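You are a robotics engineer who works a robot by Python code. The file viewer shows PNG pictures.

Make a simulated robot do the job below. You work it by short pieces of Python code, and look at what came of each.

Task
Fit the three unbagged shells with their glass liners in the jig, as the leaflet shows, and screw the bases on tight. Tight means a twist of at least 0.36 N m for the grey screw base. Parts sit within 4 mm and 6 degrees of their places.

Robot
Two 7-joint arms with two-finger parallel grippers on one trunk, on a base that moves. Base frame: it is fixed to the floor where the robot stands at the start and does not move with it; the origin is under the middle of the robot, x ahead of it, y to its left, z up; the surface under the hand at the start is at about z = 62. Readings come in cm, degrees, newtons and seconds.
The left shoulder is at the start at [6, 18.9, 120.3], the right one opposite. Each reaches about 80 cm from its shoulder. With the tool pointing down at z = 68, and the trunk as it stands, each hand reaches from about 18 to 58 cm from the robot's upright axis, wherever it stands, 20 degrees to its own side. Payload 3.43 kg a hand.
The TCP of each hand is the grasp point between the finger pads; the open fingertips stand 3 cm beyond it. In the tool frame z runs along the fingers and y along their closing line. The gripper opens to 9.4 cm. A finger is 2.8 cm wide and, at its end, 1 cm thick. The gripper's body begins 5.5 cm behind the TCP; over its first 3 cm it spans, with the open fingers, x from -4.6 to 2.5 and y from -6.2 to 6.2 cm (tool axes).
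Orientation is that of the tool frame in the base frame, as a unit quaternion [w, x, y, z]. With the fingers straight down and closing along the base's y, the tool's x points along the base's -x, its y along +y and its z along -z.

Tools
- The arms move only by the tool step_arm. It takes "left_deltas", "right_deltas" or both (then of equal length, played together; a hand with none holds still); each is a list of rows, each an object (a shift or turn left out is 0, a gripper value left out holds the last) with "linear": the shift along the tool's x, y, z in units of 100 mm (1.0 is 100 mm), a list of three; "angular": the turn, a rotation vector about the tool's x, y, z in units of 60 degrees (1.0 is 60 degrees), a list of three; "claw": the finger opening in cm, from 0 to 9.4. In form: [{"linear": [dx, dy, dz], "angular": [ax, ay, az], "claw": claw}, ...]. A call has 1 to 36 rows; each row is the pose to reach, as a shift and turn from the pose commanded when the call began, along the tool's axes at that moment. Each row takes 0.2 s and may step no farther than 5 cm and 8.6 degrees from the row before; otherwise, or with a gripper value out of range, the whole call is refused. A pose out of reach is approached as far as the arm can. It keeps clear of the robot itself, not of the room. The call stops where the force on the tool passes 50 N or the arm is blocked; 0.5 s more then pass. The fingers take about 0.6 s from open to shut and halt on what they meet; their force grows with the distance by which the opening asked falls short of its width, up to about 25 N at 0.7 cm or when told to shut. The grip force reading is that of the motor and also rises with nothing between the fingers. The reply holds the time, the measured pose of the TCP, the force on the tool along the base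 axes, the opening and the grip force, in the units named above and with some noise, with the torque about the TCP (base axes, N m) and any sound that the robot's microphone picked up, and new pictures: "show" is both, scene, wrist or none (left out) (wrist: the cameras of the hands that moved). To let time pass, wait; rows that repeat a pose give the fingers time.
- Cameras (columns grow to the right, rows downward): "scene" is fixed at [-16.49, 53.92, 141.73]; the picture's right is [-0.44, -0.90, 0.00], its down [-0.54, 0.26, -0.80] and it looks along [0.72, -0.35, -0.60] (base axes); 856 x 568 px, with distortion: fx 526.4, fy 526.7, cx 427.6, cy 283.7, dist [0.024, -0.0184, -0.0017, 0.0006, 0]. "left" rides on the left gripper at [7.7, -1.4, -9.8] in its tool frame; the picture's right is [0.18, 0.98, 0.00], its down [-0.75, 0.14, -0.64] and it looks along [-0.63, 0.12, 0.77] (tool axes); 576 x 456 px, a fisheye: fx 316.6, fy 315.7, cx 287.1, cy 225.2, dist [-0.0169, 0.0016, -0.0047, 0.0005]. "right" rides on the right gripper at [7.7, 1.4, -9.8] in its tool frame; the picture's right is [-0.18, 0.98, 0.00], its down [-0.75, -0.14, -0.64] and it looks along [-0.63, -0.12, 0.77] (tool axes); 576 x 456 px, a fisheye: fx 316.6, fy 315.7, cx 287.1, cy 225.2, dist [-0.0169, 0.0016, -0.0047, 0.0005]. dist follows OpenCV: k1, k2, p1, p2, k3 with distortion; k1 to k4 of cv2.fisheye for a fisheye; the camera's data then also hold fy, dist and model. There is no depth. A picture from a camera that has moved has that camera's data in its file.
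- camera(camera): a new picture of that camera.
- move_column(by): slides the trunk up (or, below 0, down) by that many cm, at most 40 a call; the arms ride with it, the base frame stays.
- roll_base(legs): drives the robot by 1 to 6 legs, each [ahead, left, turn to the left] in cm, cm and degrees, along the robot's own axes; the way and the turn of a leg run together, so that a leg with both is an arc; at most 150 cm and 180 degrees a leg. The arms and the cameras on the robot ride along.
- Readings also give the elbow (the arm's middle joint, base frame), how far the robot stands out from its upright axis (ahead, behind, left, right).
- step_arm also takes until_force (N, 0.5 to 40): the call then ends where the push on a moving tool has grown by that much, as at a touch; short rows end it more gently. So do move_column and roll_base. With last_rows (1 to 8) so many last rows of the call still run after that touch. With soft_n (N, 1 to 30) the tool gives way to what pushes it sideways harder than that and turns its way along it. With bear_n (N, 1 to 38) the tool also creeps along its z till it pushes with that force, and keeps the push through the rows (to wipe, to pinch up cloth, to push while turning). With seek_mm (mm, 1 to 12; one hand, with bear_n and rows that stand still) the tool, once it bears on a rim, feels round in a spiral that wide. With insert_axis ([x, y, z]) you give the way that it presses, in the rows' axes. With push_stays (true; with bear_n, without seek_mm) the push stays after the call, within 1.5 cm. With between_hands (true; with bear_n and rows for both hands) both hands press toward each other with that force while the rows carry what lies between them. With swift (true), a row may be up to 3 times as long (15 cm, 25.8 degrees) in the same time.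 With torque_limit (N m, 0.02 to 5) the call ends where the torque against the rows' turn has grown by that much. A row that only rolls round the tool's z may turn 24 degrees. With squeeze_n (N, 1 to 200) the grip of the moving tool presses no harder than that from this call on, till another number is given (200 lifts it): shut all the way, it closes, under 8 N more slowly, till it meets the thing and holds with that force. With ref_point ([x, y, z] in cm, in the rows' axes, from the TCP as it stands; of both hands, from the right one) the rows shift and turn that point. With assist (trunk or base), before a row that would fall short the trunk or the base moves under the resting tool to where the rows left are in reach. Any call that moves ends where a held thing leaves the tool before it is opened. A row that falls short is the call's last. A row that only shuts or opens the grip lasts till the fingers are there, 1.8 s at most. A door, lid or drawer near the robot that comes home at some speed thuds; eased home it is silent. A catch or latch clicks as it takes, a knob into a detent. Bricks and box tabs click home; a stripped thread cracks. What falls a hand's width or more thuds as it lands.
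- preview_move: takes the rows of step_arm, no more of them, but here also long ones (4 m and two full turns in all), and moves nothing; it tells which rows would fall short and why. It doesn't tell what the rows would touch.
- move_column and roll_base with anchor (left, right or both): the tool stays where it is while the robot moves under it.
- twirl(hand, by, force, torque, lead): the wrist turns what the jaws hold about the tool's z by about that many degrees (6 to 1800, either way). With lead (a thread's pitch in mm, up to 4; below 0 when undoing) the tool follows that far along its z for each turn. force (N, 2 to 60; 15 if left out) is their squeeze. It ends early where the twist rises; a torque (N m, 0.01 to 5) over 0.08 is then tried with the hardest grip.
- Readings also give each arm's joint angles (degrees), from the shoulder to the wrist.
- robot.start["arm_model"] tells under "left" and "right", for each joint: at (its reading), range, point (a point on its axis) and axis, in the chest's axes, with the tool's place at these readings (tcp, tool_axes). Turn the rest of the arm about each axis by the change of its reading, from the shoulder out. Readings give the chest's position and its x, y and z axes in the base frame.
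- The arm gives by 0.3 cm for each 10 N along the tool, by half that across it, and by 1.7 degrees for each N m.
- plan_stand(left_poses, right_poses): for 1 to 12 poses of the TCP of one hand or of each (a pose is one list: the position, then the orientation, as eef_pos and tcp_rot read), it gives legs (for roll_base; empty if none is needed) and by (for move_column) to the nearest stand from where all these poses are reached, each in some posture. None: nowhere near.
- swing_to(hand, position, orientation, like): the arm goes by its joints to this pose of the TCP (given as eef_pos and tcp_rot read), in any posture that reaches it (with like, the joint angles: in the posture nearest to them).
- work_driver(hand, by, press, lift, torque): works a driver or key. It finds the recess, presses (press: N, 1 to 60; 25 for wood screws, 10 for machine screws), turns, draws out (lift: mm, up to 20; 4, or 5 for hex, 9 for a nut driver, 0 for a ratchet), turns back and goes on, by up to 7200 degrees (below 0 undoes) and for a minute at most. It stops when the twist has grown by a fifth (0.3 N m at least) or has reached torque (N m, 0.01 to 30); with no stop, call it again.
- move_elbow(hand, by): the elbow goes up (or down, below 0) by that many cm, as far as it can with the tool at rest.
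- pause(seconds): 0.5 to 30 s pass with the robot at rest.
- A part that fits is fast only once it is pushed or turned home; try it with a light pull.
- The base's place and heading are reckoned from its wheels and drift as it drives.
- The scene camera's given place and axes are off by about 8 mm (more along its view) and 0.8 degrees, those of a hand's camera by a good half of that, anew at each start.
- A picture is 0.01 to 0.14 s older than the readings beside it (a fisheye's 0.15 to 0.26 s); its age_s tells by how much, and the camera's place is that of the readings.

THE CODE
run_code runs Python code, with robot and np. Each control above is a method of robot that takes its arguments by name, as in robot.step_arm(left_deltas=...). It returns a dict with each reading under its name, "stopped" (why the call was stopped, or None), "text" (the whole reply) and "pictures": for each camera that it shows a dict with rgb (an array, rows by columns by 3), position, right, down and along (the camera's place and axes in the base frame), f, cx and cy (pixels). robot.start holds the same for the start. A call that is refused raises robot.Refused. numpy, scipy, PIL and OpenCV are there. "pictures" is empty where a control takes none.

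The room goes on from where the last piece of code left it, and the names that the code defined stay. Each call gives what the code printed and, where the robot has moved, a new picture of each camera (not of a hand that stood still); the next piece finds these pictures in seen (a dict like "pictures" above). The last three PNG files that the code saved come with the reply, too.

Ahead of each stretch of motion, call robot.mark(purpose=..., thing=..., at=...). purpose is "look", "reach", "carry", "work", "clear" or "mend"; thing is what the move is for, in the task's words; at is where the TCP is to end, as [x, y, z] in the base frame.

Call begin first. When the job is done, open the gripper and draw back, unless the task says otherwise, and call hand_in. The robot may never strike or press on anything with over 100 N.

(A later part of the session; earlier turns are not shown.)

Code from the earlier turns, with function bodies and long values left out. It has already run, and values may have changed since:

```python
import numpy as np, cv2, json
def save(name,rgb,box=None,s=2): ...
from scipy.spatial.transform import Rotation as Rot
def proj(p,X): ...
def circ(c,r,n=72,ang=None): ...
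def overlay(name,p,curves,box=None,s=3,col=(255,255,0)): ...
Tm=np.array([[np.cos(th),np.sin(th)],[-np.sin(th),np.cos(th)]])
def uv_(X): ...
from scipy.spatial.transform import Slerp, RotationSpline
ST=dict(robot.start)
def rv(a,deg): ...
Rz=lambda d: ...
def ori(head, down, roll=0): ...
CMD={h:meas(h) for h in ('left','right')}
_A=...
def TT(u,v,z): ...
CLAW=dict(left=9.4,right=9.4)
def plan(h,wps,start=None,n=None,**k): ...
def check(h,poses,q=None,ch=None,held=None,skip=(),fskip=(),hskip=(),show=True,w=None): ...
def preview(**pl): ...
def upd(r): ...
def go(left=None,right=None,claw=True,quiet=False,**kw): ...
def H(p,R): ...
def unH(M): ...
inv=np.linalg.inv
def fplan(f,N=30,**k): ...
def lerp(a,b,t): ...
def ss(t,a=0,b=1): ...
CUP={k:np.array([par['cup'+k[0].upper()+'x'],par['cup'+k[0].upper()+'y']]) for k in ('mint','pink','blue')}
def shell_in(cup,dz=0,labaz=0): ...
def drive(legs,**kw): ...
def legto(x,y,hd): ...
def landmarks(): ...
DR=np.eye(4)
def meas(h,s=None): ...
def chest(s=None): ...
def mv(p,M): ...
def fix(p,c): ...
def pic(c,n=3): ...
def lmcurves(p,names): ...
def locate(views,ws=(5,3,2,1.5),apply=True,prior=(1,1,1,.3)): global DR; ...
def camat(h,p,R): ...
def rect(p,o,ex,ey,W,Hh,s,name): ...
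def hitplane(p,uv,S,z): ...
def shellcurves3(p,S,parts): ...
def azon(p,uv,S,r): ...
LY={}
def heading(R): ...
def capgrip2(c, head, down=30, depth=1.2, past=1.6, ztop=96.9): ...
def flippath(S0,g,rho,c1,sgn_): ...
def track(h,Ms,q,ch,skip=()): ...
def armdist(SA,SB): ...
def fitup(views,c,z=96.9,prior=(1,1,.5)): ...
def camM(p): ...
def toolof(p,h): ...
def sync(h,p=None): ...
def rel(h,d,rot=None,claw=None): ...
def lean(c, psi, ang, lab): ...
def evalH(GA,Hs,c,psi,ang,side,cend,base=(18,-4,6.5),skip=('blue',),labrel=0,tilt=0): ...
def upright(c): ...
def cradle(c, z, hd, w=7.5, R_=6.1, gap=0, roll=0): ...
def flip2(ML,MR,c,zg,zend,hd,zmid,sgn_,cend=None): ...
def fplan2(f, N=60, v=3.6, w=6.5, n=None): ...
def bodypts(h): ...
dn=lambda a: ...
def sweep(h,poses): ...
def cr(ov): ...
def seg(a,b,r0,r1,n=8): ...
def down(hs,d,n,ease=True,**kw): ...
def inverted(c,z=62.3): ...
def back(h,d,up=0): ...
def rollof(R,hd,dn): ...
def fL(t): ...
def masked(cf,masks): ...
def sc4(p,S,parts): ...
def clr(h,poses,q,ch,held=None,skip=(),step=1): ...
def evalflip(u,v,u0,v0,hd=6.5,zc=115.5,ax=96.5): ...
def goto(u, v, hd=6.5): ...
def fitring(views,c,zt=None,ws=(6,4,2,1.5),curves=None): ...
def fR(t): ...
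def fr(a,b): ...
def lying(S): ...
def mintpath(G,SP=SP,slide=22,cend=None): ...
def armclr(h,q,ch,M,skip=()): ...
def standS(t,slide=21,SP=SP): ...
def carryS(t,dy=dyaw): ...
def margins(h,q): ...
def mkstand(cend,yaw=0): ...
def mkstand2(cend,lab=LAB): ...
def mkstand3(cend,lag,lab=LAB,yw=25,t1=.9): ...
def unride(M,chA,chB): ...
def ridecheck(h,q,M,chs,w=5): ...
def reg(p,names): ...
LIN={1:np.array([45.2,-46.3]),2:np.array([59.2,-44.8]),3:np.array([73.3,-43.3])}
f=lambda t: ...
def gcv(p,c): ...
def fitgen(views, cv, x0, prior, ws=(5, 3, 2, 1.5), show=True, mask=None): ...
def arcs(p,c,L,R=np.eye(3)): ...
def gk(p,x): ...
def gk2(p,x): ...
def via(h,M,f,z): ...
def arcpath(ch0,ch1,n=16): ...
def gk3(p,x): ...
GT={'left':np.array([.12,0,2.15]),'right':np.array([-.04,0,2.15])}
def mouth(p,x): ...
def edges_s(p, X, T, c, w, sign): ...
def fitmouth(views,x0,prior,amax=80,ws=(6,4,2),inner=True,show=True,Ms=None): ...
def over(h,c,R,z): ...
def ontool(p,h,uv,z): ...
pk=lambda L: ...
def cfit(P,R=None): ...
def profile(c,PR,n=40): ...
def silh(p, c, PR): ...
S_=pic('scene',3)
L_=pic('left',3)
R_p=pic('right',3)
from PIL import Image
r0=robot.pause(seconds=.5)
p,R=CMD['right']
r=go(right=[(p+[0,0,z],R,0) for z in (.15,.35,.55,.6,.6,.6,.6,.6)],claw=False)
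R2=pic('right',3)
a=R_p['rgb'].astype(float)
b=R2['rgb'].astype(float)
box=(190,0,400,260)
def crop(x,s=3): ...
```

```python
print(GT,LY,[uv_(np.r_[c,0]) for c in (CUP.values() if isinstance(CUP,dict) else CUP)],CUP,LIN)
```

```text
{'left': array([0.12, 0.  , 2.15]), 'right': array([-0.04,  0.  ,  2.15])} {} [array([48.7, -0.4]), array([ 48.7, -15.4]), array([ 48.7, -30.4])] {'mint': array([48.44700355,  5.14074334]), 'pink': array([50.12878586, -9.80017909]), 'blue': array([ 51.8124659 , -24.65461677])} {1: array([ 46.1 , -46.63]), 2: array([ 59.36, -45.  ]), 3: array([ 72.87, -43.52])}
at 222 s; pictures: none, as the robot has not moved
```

```python
PHI=np.arange(70,190,4.)
def ikv(h,Ms,ch,phis=PHI,br=-1):
    sg=1 if h=='left' else -1;Ms=np.array(Ms);Rc=ch[1];R=Rc.T@Ms[:,:3,:3];W=(Ms[:,:3,3]-Ms[:,:3,2]*20.5-ch[0])@Rc-np.array([5.82,sg*18.89,.05])
    az=np.arctan2(W[:,1],W[:,0]);r=np.hypot(W[:,0],W[:,1]);a=np.radians(phis-7.35)
    Ex=r[:,None]-27.27*np.sin(a);Ez=W[:,2:3]-27.27*np.cos(a);cb=(Ex**2+Ez**2-15.87**2-16.25**2)/(2*15.87*16.25);ok=np.abs(cb)<=1;b=np.arccos(np.clip(cb,-1,1))
    j2=np.degrees(np.arctan2(Ex,Ez)-np.arctan2(16.25*np.sin(b),15.87+16.25*np.cos(b)))+.1;j3=np.degrees(b)-12.33;j4=phis-j2-j3
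    Rt=Rot.from_rotvec(-az[:,None]*[0,0,1.]).as_matrix()@R;Ry=Rot.from_rotvec(-np.radians(phis)[:,None]*[0,1.,0]).as_matrix();M=Ry[None]@Rt[:,None]
    j6=br*np.degrees(np.arccos(np.clip(M[...,2,2],-1,1)));t5=np.degrees(np.arctan2(br*M[...,1,2],br*M[...,0,2]));t7=np.degrees(np.arctan2(br*M[...,2,1],-br*M[...,2,0]))
    Q=np.stack([np.broadcast_to(sg*np.degrees(az)[:,None],j2.shape),j2,j3,j4,-sg*t5,j6,-sg*t7],-1)
    k=len(Ms)//2;ref=Q[:,len(phis)//2,6];u=np.degrees(np.unwrap(np.radians(ref)));u-=360*np.round(u[k]/360);Q[...,6]+=360*np.round((u[:,None]-Q[...,6])/360)
    rg=_A[h][5].copy();rg[1,1]=114;rg[2,0]=-14;m=np.minimum(Q-rg[:,0],rg[:,1]-Q).min(-1);m=np.minimum(m,-br*(-j6)*-1-15 if False else np.abs(j6)-15);m[~ok]=-50-20*(np.abs(cb[~ok])-1)
    return m,Q,W
def TB(M): return H(np.zeros(3),Rz(6.5))@M
def chT(u,v,hd,z): return TT(u,v,z),Rz(hd+6.5)
LL=30.0
def flipposes(x,rollR,rollL,n=13,sg=1):
    cu,cv,z0,z1,ps0,ps1,aR,aL,al,be=x
    C0=np.array([cu,cv,z0]);RR=ori(ps0+aR,al,rollR);RL=ori(ps0+aL,-be,rollL)
    MR=H(np.array([0,0,LL/2])-RR[:,2]*.5,RR);ML=H(np.array([0,0,-LL/2])-RL[:,2]*1.0,RL);A=[];B=[]
    for t in np.linspace(0,1,n):
        T=H(np.array([cu,cv,z0+(z1-z0)*t]),Rz((ps1-ps0)*t)@rv([np.cos(np.radians(ps0)),np.sin(np.radians(ps0)),0],sg*180*t))
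        A.append(TB(T@MR));B.append(TB(T@ML))
    return A,B
for rollR in (0,180):
  for rollL in (0,180):
    A,B=flipposes([40,-20,116,117,0,0,0,0,0,0],rollR,rollL);ch=chT(0,-20,0,132)
    for h,Ms in (('right',A),('left',B)):
        m,Q,W=ikv(h,Ms,ch);i=m.argmax(1);print(rollR,rollL,h,m.max(1).round(0),Q[0,i[0]].round(0),Q[-1,i[-1]].round(0))
```

```text
0 0 right [ 20.  16.  14.  16.  10.   6.  -6. -15. -19. -17. -10.   2.  -6.] [-55.   5.  38. 127.  56. -84.  -8.] [-55.  45.  96.  38.  55. -89. 178.]
0 0 left [ 16.   1. -11. -19. -21. -17.  -8.   5.   9.  14.  14.   5. -13.] [-56.  53.  79.  53.  56. -93.   5.] [ -56.   18.   15.  141.   56.  -87. -185.]
0 180 right [ 20.  16.  14.  16.  10.   6.  -6. -15. -19. -17. -10.   2.  -6.] [-55.   5.  38. 127.  56. -84.  -8.] [-55.  45.  96.  38.  55. -89. 178.]
0 180 left [ -6.   1. -11. -19. -21. -17.  -8.   5.   9.  14.  14.  13.  17.] [-56.  48.  96.  34.  56. -89. 178.] [-56.  -1.  43. 124.  57. -82. -12.]
180 0 right [-10.   5.  14.  16.  10.   6.  -6. -15. -19. -17. -10.   2.  17.] [ -55.   28.    2.  147.   55.  -89. -182.] [-55.  51.  78.  56.  55. -93.   5.]
180 0 left [ 16.   1. -11. -19. -21. -17.  -8.   5.   9.  14.  14.   5. -13.] [-56.  53.  79.  53.  56. -93.   5.] [ -56.   18.   15.  141.   56.  -87. -185.]
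180 180 right [-10.   5.  14.  16.  10.   6.  -6. -15. -19. -17. -10.   2.  17.] [ -55.   28.    2.  147.   55.  -89. -182.] [-55.  51.  78.  56.  55. -93.   5.]
180 180 left [ -6.   1. -11. -19. -21. -17.  -8.   5.   9.  14.  14.  13.  17.] [-56.  48.  96.  34.  56. -89. 178.] [-56.  -1.  43. 124.  57. -82. -12.]
at 222 s; pictures: none, as the robot has not moved
```

```python
from scipy.optimize import differential_evolution
import time
LU={k:Tm@v for k,v in LIN.items()};CU={k:Tm@v for k,v in CUP.items()}
def armpts(h,Q,W,Ms,ch):
    # elbow, wrist and hand points in base frame for one q per pose
    sg=1 if h=='left' else -1;S=np.array([5.82,sg*18.89,.05]);az=sg*np.radians(Q[:,0]);a=np.radians(Q[:,1]+Q[:,2]+Q[:,3]-7.35)
    d=np.c_[np.cos(az)*np.sin(a),np.sin(az)*np.sin(a),np.cos(a)];Wb=(W+S)@ch[1].T+ch[0];E=Wb-27.27*d@ch[1].T;Ms=np.array(Ms);z=Ms[:,:3,2];p=Ms[:,:3,3]
    P=np.stack([E,lerp(E,Wb,.33),lerp(E,Wb,.66),Wb,p-13*z,p-8*z+3.5*Ms[:,:3,1],p-8*z-3.5*Ms[:,:3,1],p-11*z+8.3*Ms[:,:3,0]],1);return P,np.array([6,5.5,4.8,4.5,4.5,3.6,3.6,3])
def bodyclr(P,r,ch):
    X=(P-ch[0])@ch[1];d1=np.linalg.norm(np.maximum(np.abs(X-[2,0,-13])-[11,25,6],0),axis=-1)-r
    d2=np.linalg.norm(np.maximum(np.abs(X-[-3,0,-40])-[12,10,80],0),axis=-1)-r;return np.minimum(d1,d2)
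SH=np.array([CUP[k] for k in CUP])
def shellclr(P,r,lins=()):
    d=np.full(P.shape[:-1],99.)
    for c,R_,z in [(c,6.5,99.5) for c in SH]+[(LIN[k],5.4,92) for k in lins]:
        a=np.hypot(P[...,0]-c[0],P[...,1]-c[1])-R_;b=P[...,2]-z;d=np.minimum(d,np.hypot(np.maximum(a,0),np.maximum(b,0))+np.minimum(np.maximum(a,b),0))
    U=P[...,:2]@Tm.T;d=np.minimum(d,U[...,1]+64);d=np.minimum(d,np.hypot(np.maximum(27.3-U[...,0],0),np.maximum(P[...,2]-66,0)))
    return d-r
def ev(h,Ms,ch):
    m,Q,W=ikv(h,Ms,ch);i=m.argmax(1);k=np.arange(len(i));P,r=armpts(h,Q[k,i],W,Ms,ch);return m[k,i],Q[k,i],P,r
def score(y,rollR,rollL,sg=1,show=False,lins=(1,2,3)):
    ch=chT(*y[:4]);x=y[4:14];A,B=flipposes(x,rollR,rollL,11,sg)
    mR,QR,PR_,r=ev('right',A,ch);mL,QL,PL_,r=ev('left',B,ch)
    aa=(np.linalg.norm(PR_[:,:,None]-PL_[:,None],axis=-1)-r[:,None]-r[None]).min()
    Lp=np.stack([lerp(np.array(A)[:,:3,3],np.array(B)[:,:3,3],t) for t in (0,.2,.5,.8,1)],1)
    la=min((np.linalg.norm(P[:,:4,None]-Lp[:,None,1:4],axis=-1)-r[:4,None]-5.4).min() for P in (PR_,PL_))
    ob=min(shellclr(PR_,r,(2,3)).min(),shellclr(PL_,r,(2,3)).min(),shellclr(Lp,np.array([3,5.5,5.5,5.5,3]),(2,3)).min());bd=min(bodyclr(PR_[:,1:],r[1:],ch).min(),bodyclr(PL_[:,1:],r[1:],ch).min())
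    pk=[TB(H(np.r_[LU[k],z],ori(y[14],x[8],rollR))) for k in lins for z in (94,105)];mp,Qp,Pp,_=ev('right',pk,ch);bd=min(bd,bodyclr(Pp[:,1:],r[1:],ch).min())
    ins=[TB(H(np.r_[CU[k],z],ori(y[15],x[9],rollL+180))) for k in CU for z in (99,132)];mi,Qi,Pi,_=ev('left',ins,ch);bd=min(bd,bodyclr(Pi[:,1:],r[1:],ch).min())
    t=np.array([mR.min(),mL.min(),mp.min()+4,mi.min()+4,4*aa,4*la,5*ob,4*bd])
    if show: print(t.round(0),'\n R',QR[[0,5,-1]].round(0).tolist(),'\n L',QL[[0,5,-1]].round(0).tolist(),'\n pick',mp.round(0),Qp[[0,-1]].round(0).tolist(),'\n ins',mi.round(0),Qi[[0,1]].round(0).tolist())
    return -(t.min()+.03*np.minimum(t,30).mean())
bnds=[(-18,12),(-38,0),(-35,15),(105,140),(22,62),(-45,-5),(85,130),(100,130),(-35,35),(-35,35),(-30,30),(-30,30),(0,30),(0,12),(-20,15),(-35,35)]
t0=time.time();score(np.mean(bnds,1),0,0);print(time.time()-t0)
RES={}
for rr in ((0,0),(180,180)):
    t0=time.time();s=differential_evolution(score,bnds,args=rr,popsize=4,maxiter=70,seed=1,polish=False,tol=0,mutation=(.4,.8),recombination=.9);RES[rr]=s.x;print(rr,s.fun,s.x.round(0),time.time()-t0);score(s.x,*rr,show=True)
```

```text
0.006118059158325195
(0, 0) -23.233450695653517 [-15. -38.  14. 120.  33.  -9. 100. 112.  12. -22. -26.  -2.  16.   8.
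 -20. -32.] 14.161181688308716
[23. 23. 23. 23. 23. 49. 23. 24.] 
 R [[-56.0, 52.0, 23.0, 43.0, 102.0, -78.0, -64.0], [-42.0, 27.0, 29.0, 110.0, 49.0, -55.0, 86.0], [-54.0, 89.0, 28.0, 25.0, 59.0, -88.0, 146.0]] 
 L [[-1.0, 77.0, 72.0, 25.0, -4.0, -92.0, 0.0], [32.0, 37.0, 53.0, 65.0, -64.0, -75.0, -66.0], [17.0, 12.0, 10.0, 120.0, -62.0, -60.0, -147.0]] 
 pick [40. 41. 43. 38. 19. 19.] [[-6.0, 42.0, 54.0, 86.0, 40.0, -75.0, 1.0], [4.0, 68.0, 18.0, 40.0, 62.0, -34.0, -48.0]] 
 ins [29. 30. 25. 33. 19. 19.] [[18.0, 82.0, 17.0, 31.0, -79.0, -65.0, -130.0], [18.0, 42.0, 24.0, 32.0, -95.0, -63.0, -95.0]]
(180, 180) -16.430534216725825 [-11. -12.   7. 115.  44. -22. 128. 121.  28.   7.  10.  18.  13.   7.
   9.  12.] 13.668758869171143
[17. 16. 16. 16. 16. 49. 17. 18.] 
 R [[18.0, -1.0, 3.0, 92.0, -104.0, -48.0, -84.0], [36.0, 13.0, 32.0, 93.0, -60.0, -78.0, -56.0], [-10.0, 12.0, 76.0, 82.0, 19.0, -94.0, -3.0]] 
 L [[-59.0, 80.0, 8.0, 18.0, 85.0, -99.0, 105.0], [-44.0, 13.0, 29.0, 108.0, 44.0, -86.0, 66.0], [-48.0, 12.0, 14.0, 80.0, 77.0, -31.0, -71.0]] 
 pick [12. 20. 24. 31. 16. 21.] [[54.0, 24.0, 79.0, 55.0, -62.0, -65.0, -160.0], [34.0, 68.0, 15.0, 35.0, -73.0, -36.0, -120.0]] 
 ins [48. 18. 47. 33. 24. 12.] [[-26.0, 42.0, 37.0, 83.0, 33.0, -67.0, -10.0], [-26.0, 5.0, 26.0, 83.0, 65.0, -33.0, -56.0]]
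at 222 s; pictures: none, as the robot has not moved
```

```python
import os,glob
print(os.getcwd(),[(f,Image.open(f).size) for f in sorted(glob.glob('*.png'),key=os.path.getmtime)])
pics={}
def scan(o,name,d=0):
    if isinstance(o,dict) and 'rgb' in o and 'position' in o: pics[name]=o
    elif isinstance(o,dict) and d<3:
        for k,v in list(o.items()): scan(v,f'{name}[{k!r}]',d+1)
    elif isinstance(o,(list,tuple)) and d<3 and len(o)<50:
        for k,v in enumerate(o): scan(v,f'{name}[{k}]',d+1)
for k,v in list(globals().items()):
    if k not in('pics',) and not k.startswith('__'): scan(v,k)
c=np.array([73,38,80.]);out=[]
for k,p in pics.items():
    d=c-p['position'];n=np.linalg.norm(d)
    if p['rgb'].shape[1]==576 and d@p['along']/n>.6: out.append((round(n),k,p['position'].round(0)))
print(sorted(out,key=lambda a:a[0])[:20])
```

```text
/workdir/runs/start0 [('t.png', (1798, 899)), ('a.png', (1080, 1080)), ('b.png', (1000, 1050)), ('c.png', (780, 1080)), ('s.png', (1712, 1136)), ('l.png', (1152, 912)), ('r.png', (1152, 912)), ('d.png', (1890, 780))]
[(28, 'L8', array([52., 20., 73.])), (32, 'L6', array([48., 20., 87.])), (33, 'L2', array([42., 31., 90.])), (33, 'L3', array([42., 31., 90.])), (34, 'L4', array([42., 31., 92.])), (35, 'L7', array([50., 12., 74.])), (36, 'L9', array([ 45.,  41., 102.])), (37, 'L1', array([38., 29., 91.])), (37, 'VIEWS[3][1]', array([38., 29., 91.])), (37, 'L1r', array([38., 29., 91.])), (43, 'L5', array([ 39.,  26., 104.])), (49, 'L10', array([ 45.,  42., 120.])), (50, 'L0', array([ 34.,  29., 111.])), (50, "cams['L']", array([ 34.,  29., 111.])), (50, 'Lc', array([ 34.,  29., 111.])), (50, "cc['L']", array([ 34.,  30., 111.])), (50, "ST['pictures']['left']", array([ 34.,  29., 111.])), (50, "S00['pictures']['left']", array([ 34.,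  29., 111.])), (50, 'VIEWS[1][1]', array([ 34.,  29., 111.])), (58, 'prr', array([ 37.,  -2., 101.]))]
at 222 s; pictures: none, as the robot has not moved
```

```python
A0=np.array([67.8,57.9,62.6]);B0=np.array([69.7,16.1,62.6])
def rect(p,s0,s1,t0,t1,res=50,dv=(0,0,0)):
    ex=(B0-A0)/np.linalg.norm(B0-A0);n=np.array([-ex[1],ex[0],0]);ey=n*10.8+np.array([0,0,27.4]);ey/=np.linalg.norm(ey)
    s,t=np.meshgrid(np.arange(s0,s1,1/res),np.arange(t1,t0,-1/res));X=A0+dv+s[...,None]*ex+t[...,None]*ey
    u=proj(p,X.reshape(-1,3)).reshape(*s.shape,2).astype(np.float32);return cv2.remap(p['rgb'].astype(np.float32),u[...,0],u[...,1],cv2.INTER_LANCZOS4)
ims=[rect(pics[k],14,44,10,30,30) for k in ('L2','L4','L6','L8')]
Image.fromarray(np.clip(np.vstack([np.hstack(ims[:2]),np.hstack(ims[2:])]),0,255).astype(np.uint8)).save('a.png')
```

```text
at 222 s; pictures: a.png
```

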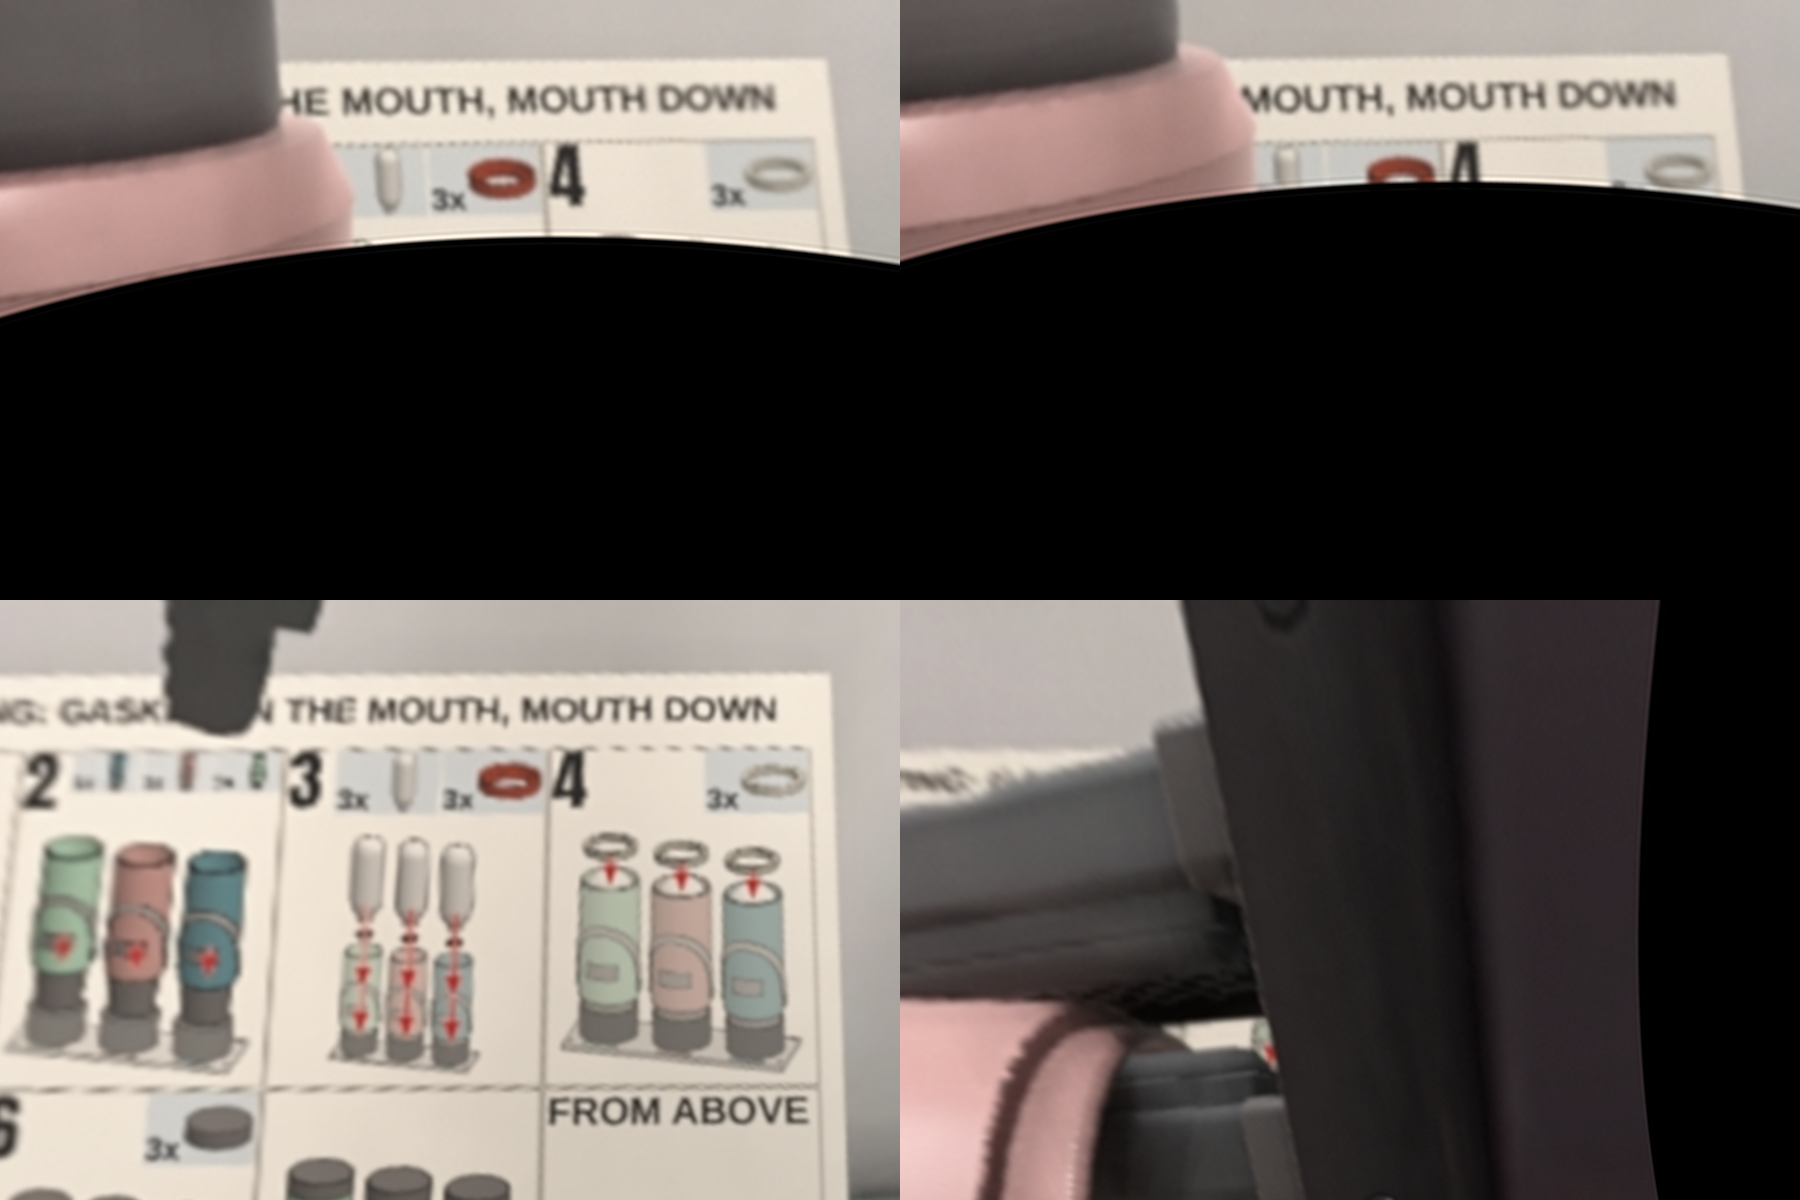

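```python
RLN=5.3;WV=7.5
def vhand(h,gam,ov=0.,w=WV,R_=RLN,cam=1,piv=1):
    # hand pose in the cradle frame (z along the liner toward 'up', squeeze along y, origin on the axis at the middle of the fingertip edges)
    # gam: pitch down about the corner piv (1 upper); cam=1 camera up
    s=1 if h=='left' else -1;R0=ori(-90*s,0,180 if cam==1 else 0);R=ori(-90*s,gam,180 if cam==1 else 0);d=np.sqrt(R_**2-(w/2)**2)-ov
    k=np.array([cam*1.4*piv,0,3.]);return H(np.array([0,s*d,1.4*piv])-R@k,R)
def flipM(h,C,th,yaw=0,gam=0,ov=0,w=WV):
    # th: turn about the squeeze axis, + takes the mouth away from the robot
    if gam==0: return H(C,Rz(yaw)@rv([0,1,0],th))@vhand(h,0,ov,w)
    return H(C,Rz(yaw))@vhand(h,gam,ov,w,cam=1 if th==0 else -1)
for sg in (1,-1):
  for zc in (118,128):
    ch=chT(6,-16,0,zc)
    for h in ('left','right'):
        Ms=[TB(flipM(h,np.array([33,-14,70.]),0))]+[TB(flipM(h,lerp([33,-14,100],[48.7,-15,124],t),sg*180*t)) for t in np.linspace(0,1,9)]+[TB(flipM(h,np.array([48.7,-15,z]),sg*180,gam=g)) for z,g in ((112,20),(98,45))]
        m,Q,W=ikv(h,Ms,ch);i=m.argmax(1);print(sg,zc,h,m.max(1).round(0),Q[0,i[0]].round(0),Q[9,i[9]].round(0),Q[-1,i[-1]].round(0))
```

```text
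1 118 left [ 1. -3. 16. 27. 24. 22. 20. 19. 17. 16. 35. 38.] [  26.  111.   54.    5. -116.  -94. -171.] [  14.   23.   14.  105. -101.  -99.   37.] [   5.   25.   33.   96. -118.  -53.   33.]
1 118 right [-2. -5. 16. 27. 25. 23. 22. 20. 19. 18. 36. 36.] [  17.  110.   55.    9. -107.  -92. -174.] [ 11.  21.  18. 103. -99. -97.  37.] [   2.   25.   34.   95. -115.  -51.   34.]
1 128 left [-59.  -6.  13.  27.  27.  26.  24.  22.  20.  20.  39.  35.] [  26.  157.  -12.   21. -115.  -96. -167.] [  14.   41.    8.  109. -103.  -95.   21.] [   5.   29.   60.   69. -115.  -51.   29.]
1 128 right [-57.  -6.  12.  27.  26.  26.  25.  23.  22.  21.  40.  35.] [  17.  160.  -12.   19. -106.  -94. -167.] [  11.   37.   14.  106. -100.  -94.   22.] [   2.   29.   60.   69. -112.  -50.   29.]
-1 118 left [-3. -3. 20. 27. 24. 22. 20. 19. 17. 16. 35. 38.] [  26.  117.   19.   51. -116.  -87.  175.] [  14.   23.   14.  105. -101.  -99.   37.] [   5.   25.   33.   96. -118.  -53.   33.]
-1 118 right [-2. -2. 20. 27. 25. 23. 22. 20. 19. 18. 36. 36.] [  17.  112.   31.   43. -107.  -88.  174.] [ 11.  21.  18. 103. -99. -97.  37.] [   2.   25.   34.   95. -115.  -51.   34.]
-1 128 left [-59.  -3.  20.  27.  27.  26.  24.  22.  20.  20.  39.  35.] [  26.  157.  -12.   21. -115.  -96.  193.] [  14.   41.    8.  109. -103.  -95.   21.] [   5.   29.   60.   69. -115.  -51.   29.]
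-1 128 right [-57.  -2.  20.  27.  26.  26.  25.  23.  22.  21.  40.  35.] [  17.  160.  -12.   19. -106.  -94.  193.] [  11.   37.   14.  106. -100.  -94.   22.] [   2.   29.   60.   69. -112.  -50.   29.]
at 222 s; pictures: none, as the robot has not moved
```

```python
def cyc(h,P,k,yaw0=0,yaw1=0,cam0=-1,sg=-1,g0=30,g1=45):
    c=CU[k];Ms=[H(np.r_[P,68.],Rz(yaw0))@vhand(h,g0,cam=cam0),H(np.r_[P,78.],Rz(yaw0))@vhand(h,0,cam=cam0),H(np.r_[P,90.],Rz(yaw0))@vhand(h,0,cam=cam0)]
    for t in np.linspace(0,1,7): Ms.append(H(lerp(np.r_[P,102],np.r_[c,125],t),Rz(lerp(yaw0,yaw1,t))@rv([0,1,0],sg*180*t))@vhand(h,0,cam=cam0))
    Ms+=[H(np.r_[c,z],Rz(yaw1))@vhand(h,g,cam=-cam0) for z,g in ((115,15),(107,35),(98,g1))]
    return [TB(M) for M in Ms]
for u0,zc in ((0,112),(0,120),(5,112),(5,120),(10,112),(10,120),(14,116)):
    ch=chT(u0,-17,0,zc);print('---',u0,zc)
    for k in ('mint','blue'):
      for h in ('left','right'):
        m,Q,W=ikv(h,cyc(h,np.array([33.5,-14]),k),ch);i=m.argmax(1);print(k,h,m.max(1).round(0),Q[0,i[0]].round(0),Q[9,i[9]].round(0),Q[-1,i[-1]].round(0))
    Ms=[TB(H(np.r_[c,z],ori(0,90))) for c in (LU[1],LU[2],LU[3],(33.5,-14)) for z in (95,106)];m,Q,W=ikv('right',Ms,ch,br=1);m2,_,_=ikv('right',Ms,ch,br=-1);print('vert',np.maximum(m.max(1),m2.max(1)).round(0))
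```

```text
--- 0 112
mint left [42. 27. 27. 24. 19. 16. 10.  6.  2. -2.  9. 25. 26.] [  18.   67.   53.   61. -107.  -59.   -2.] [  30.   36.   13.   65. -103. -117. -117.] [  24.   32.   31.   67. -138.  -76. -134.]
mint right [45. 26. 26. 25. 24. 25. 26. 29. 31. 34. 37. 40. 37.] [  6.  69.  49.  68. -93. -60.  -7.] [ -11.   21.   21.   80.  -84.  -81. -122.] [ -18.   19.   56.   52. -123.  -53. -107.]
blue left [42. 27. 27. 24. 22. 22. 22. 25. 27. 31. 35. 36. 37.] [  18.   67.   53.   61. -107.  -59.   -2.] [  -7.   19.   24.   79.  -86.  -84. -122.] [ -14.   19.   49.   62. -122.  -54. -113.]
blue right [45. 26. 26. 25. 22. 18. 15. 10.  5.  1. 12. 27. 28.] [  6.  69.  49.  68. -93. -60.  -7.] [  27.   38.    1.   79. -103. -114. -121.] [  20.   33.   23.   78. -136.  -72. -135.]
vert [ 19.   1.   1. -15. -61. -66.  19.   5.]
--- 0 120
mint left [28. 21. 27. 27. 24. 19. 15. 10.  6.  1. 13. 30. 28.] [  18.   86.   56.   32. -111.  -62.    6.] [  30.   43.   12.   71. -109. -114. -130.] [  24.   47.   18.   76. -136.  -68. -143.]
mint right [28. 22. 26. 26. 25. 25. 26. 28. 31. 33. 40. 41. 34.] [  6.  86.  54.  38. -97. -60.   2.] [ -11.   19.   42.   69.  -83.  -82. -131.] [ -18.   27.   60.   46. -118.  -49. -116.]
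blue left [28. 21. 27. 27. 24. 24. 23. 25. 27. 30. 37. 43. 35.] [  18.   86.   56.   32. -111.  -62.    6.] [  -7.   17.   45.   68.  -86.  -85. -130.] [ -14.   28.   55.   56. -117.  -50. -122.]
blue right [28. 22. 26. 26. 24. 22. 19. 14.  8.  5. 18. 34. 31.] [  6.  86.  54.  38. -97. -60.   2.] [  27.   45.    2.   83. -108. -110. -133.] [  20.   40.   31.   71. -133.  -66. -141.]
vert [ 19.  17.   9.  -3. -62. -62.  19.  17.]
--- 5 112
mint left [25. 28. 28. 26. 22. 16. 12.  6.  1. -3.  9. 28. 26.] [  21.   60.   70.   56. -108.  -58.   -7.] [  33.   33.    2.   87. -109. -118. -127.] [  27.   26.   29.   83. -138.  -72. -141.]
mint right [17. 22. 20. 26. 25. 25. 26. 26. 31. 26. 34. 36. 31.] [  7.  57.  78.  52. -94. -59.  -7.] [ -12.    8.   30.   88.  -83.  -80. -127.] [ -20.   17.   41.   80. -114.  -46. -120.]
blue left [25. 28. 28. 26. 23. 22. 23. 25. 27. 24. 31. 32. 32.] [  21.   60.   70.   56. -108.  -58.   -7.] [  -8.    6.   33.   87.  -86.  -84. -126.] [ -16.   20.   31.   91. -112.  -47. -126.]
blue right [17. 22. 20. 26. 23. 20. 15. 11.  5.  0. 14. 31. 29.] [  7.  57.  78.  52. -94. -59.  -7.] [  30.   21.   21.   80. -107. -115. -126.] [  23.   29.   19.   95. -135.  -67. -142.]
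vert [ 19.   5.   9.  -7. -16. -53.  16.   5.]
--- 5 120
mint left [32. 24. 28. 28. 28. 22. 18. 12.  6.  2. 16. 30. 27.] [  21.   82.   63.   36. -110.  -59.   -2.] [  33.   38.    7.   89. -115. -113. -139.] [  27.   25.   53.   64. -137.  -69. -144.]
mint right [31. 25. 18. 26. 26. 25. 26. 27. 30. 31. 32. 35. 30.] [  7.  83.  62.  42. -94. -59.  -7.] [ -12.   13.   38.   87.  -81.  -82. -139.] [ -20.   18.   63.   61. -110.  -45. -125.]
blue left [32. 24. 28. 28. 27. 25. 24. 25. 27. 30. 30. 34. 31.] [  21.   82.   63.   36. -110.  -59.   -2.] [  -8.   20.   23.   99.  -84.  -85. -142.] [ -16.   19.   57.   70. -109.  -46. -132.]
blue right [31. 25. 18. 26. 27. 24. 20. 15. 10.  4. 20. 32. 29.] [  7.  83.  62.  42. -94. -59.  -7.] [  30.   27.   25.   82. -112. -111. -138.] [  23.   20.   60.   61. -135.  -67. -142.]
vert [ 15.  19.  17.   5. -16. -16.  14.  19.]
--- 10 112
mint left [ 3. 11.  9. 28. 24. 19. 12.  6.  1. -4. 11. 27. 25.] [  27.   51.   92.   43. -113.  -57.   -6.] [  37.   21.   14.   92. -114. -119. -132.] [  30.   14.   39.   89. -139.  -70. -146.]
mint right [-5.  0. -2. 24. 24. 19. 22. 21. 22. 22. 23. 25. 27.] [  9.  49. 100.  38. -96. -59.  -7.] [ -14.   12.    8.  114.  -80.  -80. -135.] [ -23.   13.   35.   98. -104.  -42. -130.]
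blue left [ 3. 11.  9. 28. 24. 22. 22. 21. 20. 27. 24. 26. 29.] [  27.   51.   92.   43. -113.  -57.   -6.] [  -9.    9.   13.  113.  -84.  -84. -134.] [ -18.   18.   23.  108. -103.  -44. -137.]
blue right [-5.  0. -2. 24. 24. 21. 17. 10.  4. -1. 14. 27. 26.] [  9.  49. 100.  38. -96. -59.  -7.] [  33.   11.   27.   88. -111. -116. -131.] [  26.    8.   47.   87. -137.  -68. -143.]
vert [ 15.   9.  17.  -3.  -7. -16.  12.   9.]
--- 10 120
mint left [19. 27.  7. 16. 28. 26. 19. 14.  8.  1. 19. 26. 24.] [  27.   79.   76.   31. -113.  -57.   -6.] [  37.   25.   22.   91. -119. -114. -144.] [  30.   14.   64.   68. -138.  -67. -148.]
mint right [12. 20. -4.  5. 23. 25. 25. 27. 29. 25. 23. 30. 26.] [  9.  78.  83.  24. -96. -59.  -7.] [ -14.   11.   30.  105.  -78.  -82. -147.] [ -23.   11.   63.   76. -100.  -41. -136.]
blue left [19. 27.  7. 16. 27. 27. 25. 25. 27. 26. 23. 27. 28.] [  27.   79.   76.   31. -113.  -57.   -6.] [  -9.    8.   33.  105.  -83.  -85. -146.] [ -18.   13.   57.   84.  -99.  -43. -142.]
blue right [12. 20. -4.  5. 27. 26. 22. 18. 12.  5. 20. 25. 24.] [  9.  78.  83.  24. -96. -59.  -7.] [  33.   27.   13.  102. -118. -110. -147.] [  26.    8.   71.   67. -136.  -65. -146.]
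vert [ 11.  16.  19.  13.   1. -11.   8.  15.]
--- 14 116
mint left [-4.  5. -8. 12. 29. 24. 19. 11.  4. -1. 15. 22. 21.] [  33.   63.   99.   24. -120.  -57.   -6.] [  41.   27.   -0.  111. -123. -116. -146.] [  33.    3.   62.   81. -141.  -68. -150.]
mint right [-13.  -6. -21.   1.  17.  21.  21.  17.  22.  18.  23.  27.  24.] [ 12.  62. 108.  16. -99. -59.  -7.] [ -16.   14.    4.  128.  -77.  -81. -147.] [ -26.    8.   48.   98.  -93.  -39. -142.]
blue left [-4.  5. -8. 12. 24. 24. 21. 17. 20. 21. 21. 22. 24.] [  33.   63.   99.   24. -120.  -57.   -6.] [ -10.   10.   10.  126.  -82.  -85. -146.] [ -21.   11.   41.  106.  -93.  -41. -148.]
blue right [-13.  -6. -21.   1.  23.  24.  20.  15.   8.   1.  19.  21.  21.] [ 12.  62. 108.  16. -99. -59.  -7.] [  37.   14.   20.  104. -119. -114. -144.] [  29.    3.   57.   89. -136.  -64. -151.]
vert [ 7. 11. 19.  9.  5. -7.  7. 11.]
at 222 s; pictures: none, as the robot has not moved
```

```python
ch0=chest();chB=chT(5,-17,0,ch0[0][2]);chC=chT(5,-17,0,118)
print(ch0[0],uv_(ch0[0]))
MRb=H(TT(34.5,-32.5,106),ori(6.5-8,90));MLb=H(TT(33.5,6,106),ori(6.5-50,70))
MR0=unride(MRb,ch0,chB);ML0=unride(MLb,ch0,chB)
print(MR0[:3,3],uv_(MR0[:3,3]),ML0[:3,3],uv_(ML0[:3,3]))
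pr,Rr=CMD['right'];pl_,Rl=CMD['left']
CLAW['left']=CLAW['right']=7
PRa=plan('right',[(pr+[0,0,5],Rr,7),(*unH(MR0),7)],start=(pr-[0,0,.6],Rr,7))
PLa=plan('left',[(pl_+[0,0,5],Rl,7),(lerp(pl_,ML0[:3,3],.35)*[1,1,0]+[0,0,106.5],Slerp([0,1],Rot.from_matrix([Rl,ML0[:3,:3]]))(.3).as_matrix(),7.5),(*unH(ML0),7.5)])
qr=check('right',PRa,fskip=('lin1',));ql=check('left',PLa,fskip=('lin3',))
chs=arcpath(ch0,chB);print(ridecheck('right',qr,MR0,chs,7),ridecheck('left',ql,ML0,chs,7.5))
chs=[chT(5,-17,0,z) for z in np.linspace(ch0[0][2],118,5)];print(ridecheck('right',qr,MRb,chs,7),ridecheck('left',ql,MLb,chs,7.5))
n=max(len(PRa),len(PLa));print(armdist(sweep('right',PRa+[PRa[-1]]*(n-len(PRa))),sweep('left',PLa)))
preview(left=PLa);preview(right=PRa)
CLAW['left']=CLAW['right']=0
```

```text
[ 22.11071248 -23.46358381 130.57      ] [ 19.3 -25.8]
[ 41.09454084 -50.78128226 105.92315   ] [ 35.1 -55.1] [ 57.95067571 -16.15382632 105.93335   ] [ 55.7 -22.6]
right n 8 ikerr 0.02 qend [ -8.  26.  20. 135.   3.  -0.  13.] qmin [-20.  26.  18. 118.  -2.  -5.   0.] qmax [ -8.  43.  23. 135.   3.   2.  13.] 
    [(('body', 'wallR'), (2.5, 7)), (('fing', 'wallR'), (4.0, 7)), (('arm', 'wallR'), (4.3, 7)), (('fing', 'lin2'), (8.1, 0)), (('body', 'lin1'), (8.4, 0))]
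left n 13 ikerr 0.01 qend [  28.   -4.   63.  116.   86.   20. -162.] qmin [ -15.   -4.  -16.   80.   -0.    7. -162.] qmax [ 28.  79.  63. 127.  91.  39.  -0.] 
    [(('fing', 'blueJ'), (4.6, 11)), (('fing', 'pinkJ'), (4.9, 12)), (('body', 'wallR'), (6.3, 0)), (('fing', 'lin2'), (6.7, 0)), (('fing', 'wallR'), (7.9, 0))]
(2.5, 'body', 'wallR', 0) (4.4, 'body', 'mintJ', 7)
(3.1, 'body', 'blueJ', 4) (6.4, 'body', 'mintJ', 2)
9.033593921168666
every row is in reach
every row is in reach
at 222 s; pictures: scene
```

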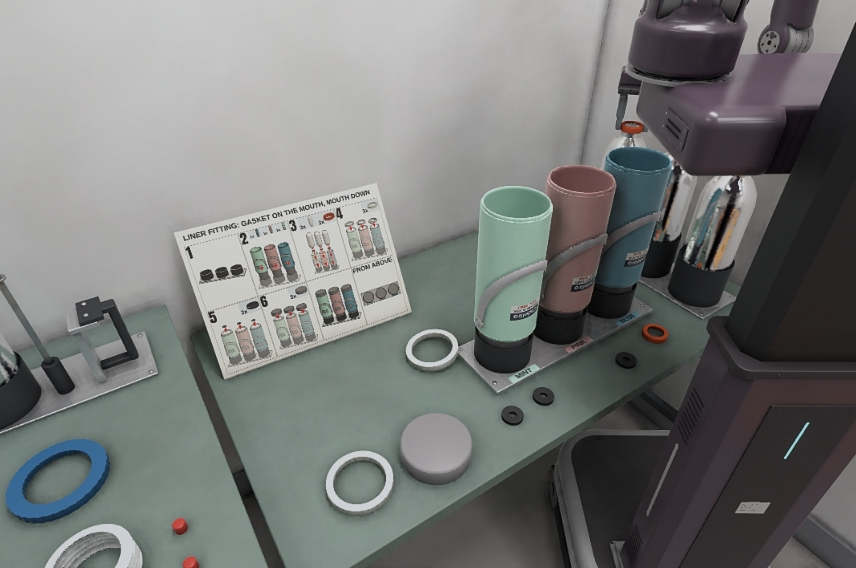

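```python
MRb=H(TT(34,-29.5,105),ori(6.5+10,90));MLb=H(TT(42,19,106),ori(6.5+25,50))
MR0=unride(MRb,ch0,chB);ML0=unride(MLb,ch0,chB);print(uv_(MR0[:3,3]),uv_(ML0[:3,3]))
pr,Rr=CMD['right'];pl_,Rl=CMD['left'];pr0=pr-[0,0,.6]
PLa=plan('left',[(pl_+[0,0,5],Rl,7),(lerp(pl_,ML0[:3,3],.3)*[1,1,0]+[0,0,105.5],Slerp([0,1],Rot.from_matrix([Rl,ML0[:3,:3]]))(.3).as_matrix(),7.5),(*unH(ML0),7.5)],start=(pl_,Rl,7))
PRa=plan('right',[(pr+[0,0,4],Rr,7),(*unH(MR0),7)],start=(pr0,Rr,7),n=len(PLa))
qr=check('right',PRa,fskip=('lin1',));ql=check('left',PLa,fskip=('lin3',))
chs=arcpath(ch0,chB);print(ridecheck('right',qr,MR0,chs,7),ridecheck('left',ql,ML0,chs,7.5))
chs=[chT(5,-17,0,z) for z in np.linspace(ch0[0][2],118,5)];print(ridecheck('right',qr,MRb,chs,7),ridecheck('left',ql,MLb,chs,7.5))
print(armdist(sweep('right',PRa),sweep('left',PLa)))
preview(left=PLa,right=PRa)
```

```text
[ 36.3 -52.3] [ 70.1 -16.6]
right n 14 ikerr 0.02 qend [-15.  29.  18. 135.  -1.  -3.   6.] qmin [-20.  29.  17. 117.  -3.  -5.   0.] qmax [-15.  44.  24. 135.  -1.  -0.   7.] 
    [(('body', 'wallR'), (4.8, 13)), (('fing', 'wallR'), (6.2, 13)), (('arm', 'wallR'), (6.3, 13)), (('body', 'lin1'), (7.6, 0)), (('fing', 'lin2'), (7.7, 0))]
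left n 14 ikerr 2.07 qend [  24.  -18.   93.   87. -164.   21.  165.] qmin [ -15.  -18.  -16.   77. -164.    4.   -0.] qmax [ 24.  79.  93. 116.  -0.  39. 165.] 
    [(('body', 'wallR'), (6.3, 0)), (('fing', 'lin2'), (6.7, 0)), (('fing', 'wallR'), (7.9, 0)), (('arm', 'wallR'), (8.0, 0)), (('body', 'pinkJ'), (8.3, 13))]
(4.8, 'body', 'wallR', 0) (5.1, 'body', 'mintJ', 10)
(3.5, 'body', 'blueJ', 4) (7.9, 'body', 'mintJ', 4)
8.862260577245298
left hand would fall short: row 12, 13, 14 (row 12: joint 2, 5 at its end (1 is at the shoulder); short by 3.0 cm and 5.0 degrees; another posture of the arm reaches the last pose; with assist the robot looks for a place from which the rows are in reach)
at 222 s; pictures: scene
```

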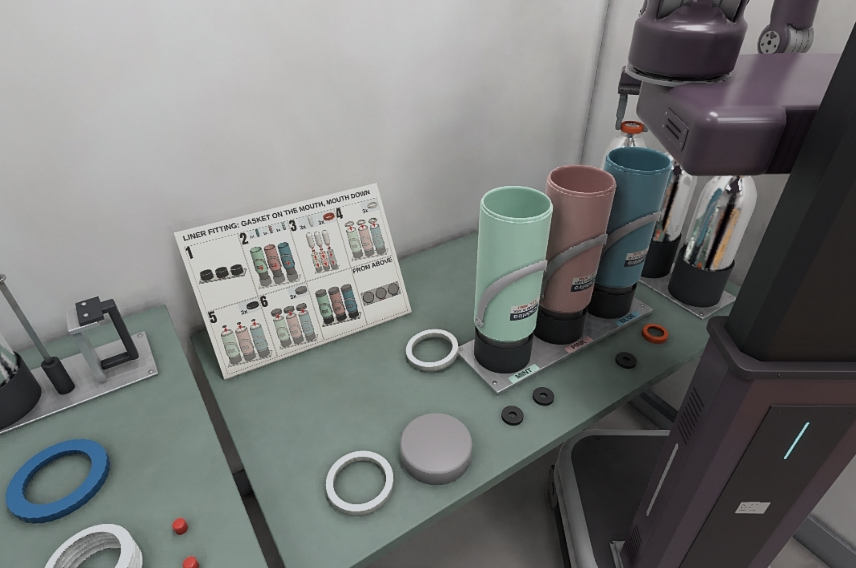

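```python
def shoulder(h,ch=None):
    ch=ch or chest();return ch[0]+ch[1]@np.array([5.82,(1 if h=='left' else -1)*18.89,0])
def inplane(h,p,dn,roll=0,ch=None):
    d=p-shoulder(h,ch);return ori(np.degrees(np.arctan2(d[1],d[0])),dn,roll)
pe=ML0[:3,3].copy()
def fL(t):
    s=ss(t,.12,1);p=lerp(pl_,pe,s);p[2]=pl_[2]+(106-pl_[2])*ss(t,0,.45);R1=inplane('left',p,90-42*s)
    return p,R1@Rot.from_rotvec(Rot.from_matrix(inplane('left',pl_,90).T@Rl).as_rotvec()*(1-ss(t,.1,.4))).as_matrix(),7+.5*s
PLa=fplan(fL,40);ML0=H(*PLa[-1][:2]);MLb=H(*chB)@inv(H(*ch0))@ML0
PRa=plan('right',[(pr+[0,0,4],Rr,7),(*unH(MR0),7)],start=(pr0,Rr,7),n=len(PLa))
ql=check('left',PLa,fskip=('lin3',));chs=arcpath(ch0,chB);print(ridecheck('left',ql,ML0,chs,7.5))
print(armdist(sweep('right',PRa),sweep('left',PLa)))
preview(left=PLa,right=PRa)
```

```text
left n 14 ikerr 0.02 qend [ 29.  48.   4. 145.   0. -59.   0.] qmin [-15.  46. -16.  80.  -0. -59.  -0.] qmax [ 29.  79.   4. 145.   0.  37.   0.] 
    [(('body', 'wallR'), (6.3, 0)), (('fing', 'lin2'), (6.7, 0)), (('body', 'pinkJ'), (7.9, 13)), (('fing', 'wallR'), (7.9, 0)), (('arm', 'wallR'), (8.0, 0))]
(5.4, 'body', 'mintJ', 10)
8.86206538435954
every row is in reach
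at 222 s; pictures: scene
```

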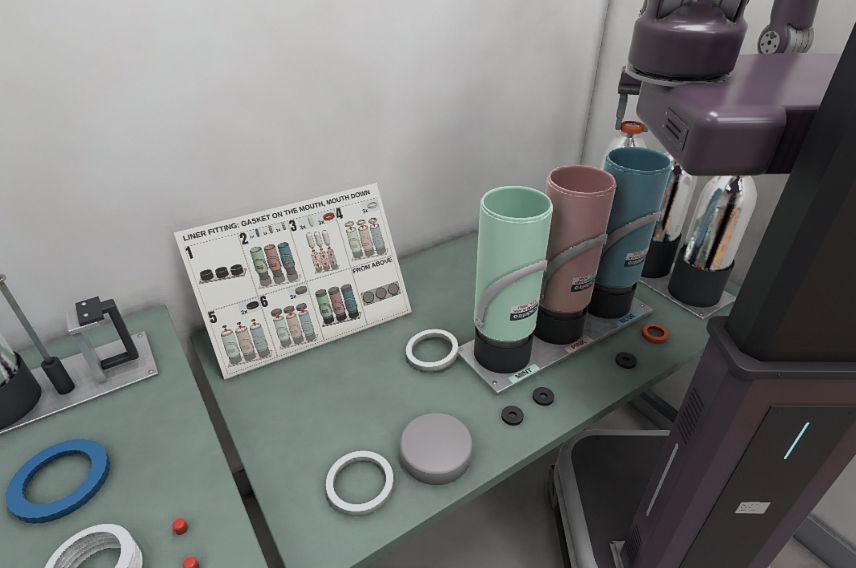

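```python
robot.mark(purpose='clear',thing='orange gaskets',at=[float(x) for x in (inv(DR)@MR0)[:3,3]])
r=go(right=[(pr-[0,0,z],Rr,0) for z in (.2,.45,.55)],claw=False,quiet=True)
r=go(left=[(pl_,Rl,7)],right=[(pr-[0,0,.55],Rr,7)],quiet=True)
r=go(left=PLa,right=PRa)
robot.mark(purpose='reach',thing='third orange gasket',at=[39.2,-27.6,65])
r=goto(5,-17)
```

```text
t 228.7 stopped: None
  left [71.67, -9.96, 105.84] F [-0.4, 0.1, 0.3] T [0.0, 0.01, -0.02] w 7.46 g 0.1 q [28.2, 42.3, 10.8, 142.3, 0.3, -57.5, 0.2]
  right [41.06, -48.41, 104.82] F [0.0, -0.4, 0.0] T [0.0, -0.04, -0.02] w 6.98 g 0.0 q [-15.2, 25.8, 19.5, 135.8, 4.6, -1.1, 0.4]
  | left joints allow a turn about the tool's z of: [170.0, -170.0]
  | right joints allow a turn about the tool's z of: [330.0, -340.0]
t 230.9 stopped: None
  left [40.5, 22.98, 105.75] F [0.3, -0.7, 0.0] T [-0.05, -0.02, 0.0] w 7.46 g 0.1 q [28.2, 42.3, 10.8, 142.2, 0.3, -57.6, 0.2]
  right [36.86, -25.91, 104.84] F [0.4, -0.2, 0.2] T [0.0, 0.03, -0.01] w 6.98 g 0.1 q [-15.2, 25.9, 19.3, 135.7, 4.7, -1.0, 0.3]
[6.83, -16.19, 5.6] [6.99, -16.0, 129.52] [42.3, 25.5, 41.4, 26.9]
at 231 s; pictures: scene, right, left
```

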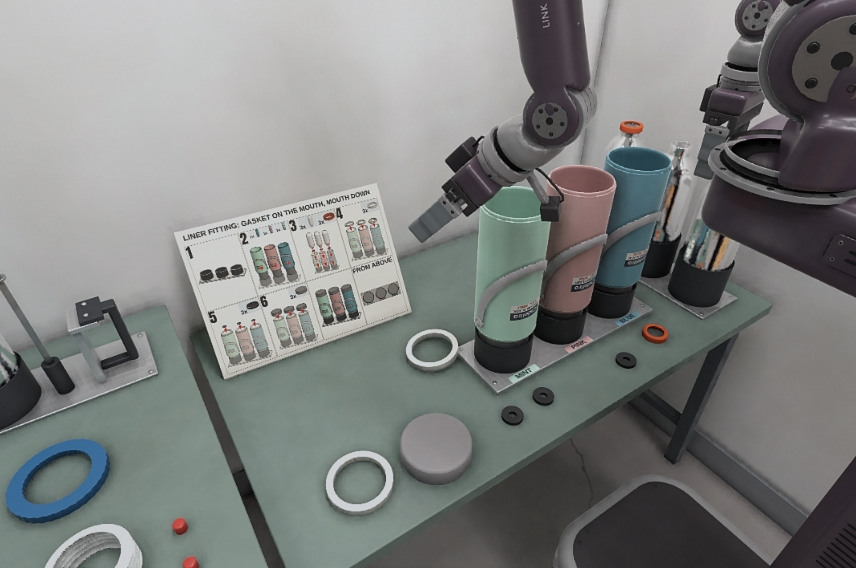

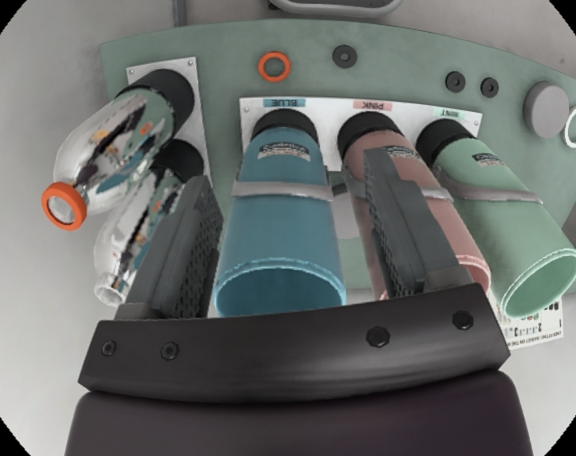

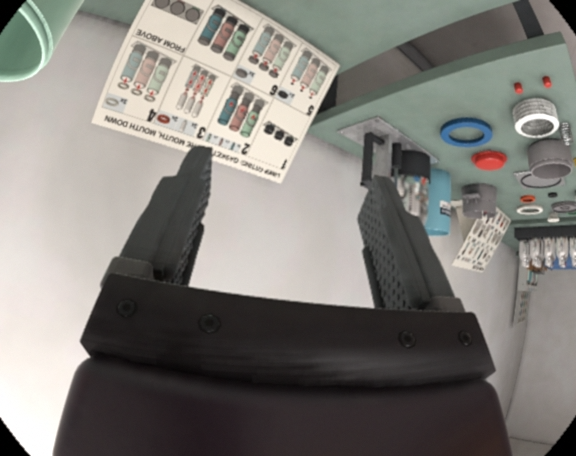

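```python
R3=pic('right');L3_=pic('left');S3=pic('scene')
v=locate([(R3,'g3 p1 p2 p3 baseL')],apply=False)
overlay('a.png',R3,[lmcurves(R3,'g3 p1 p2 p3 baseL cupB cupP cupM')[0]]+[circ(np.r_[LIN[1],94.5],2.58),circ(np.r_[LIN[2],94.3],2.2)]+[circ(np.r_[CUP[k],98.1],5.85) for k in CUP],s=3)
save('b.png',S3['rgb'],(390,90,600,260),6)
```

```text
drift x,y,yaw,z [-0.18 -0.07 -0.15  0.04] cost/pt 0.22 187
at 231 s; pictures: a.png, b.png
```

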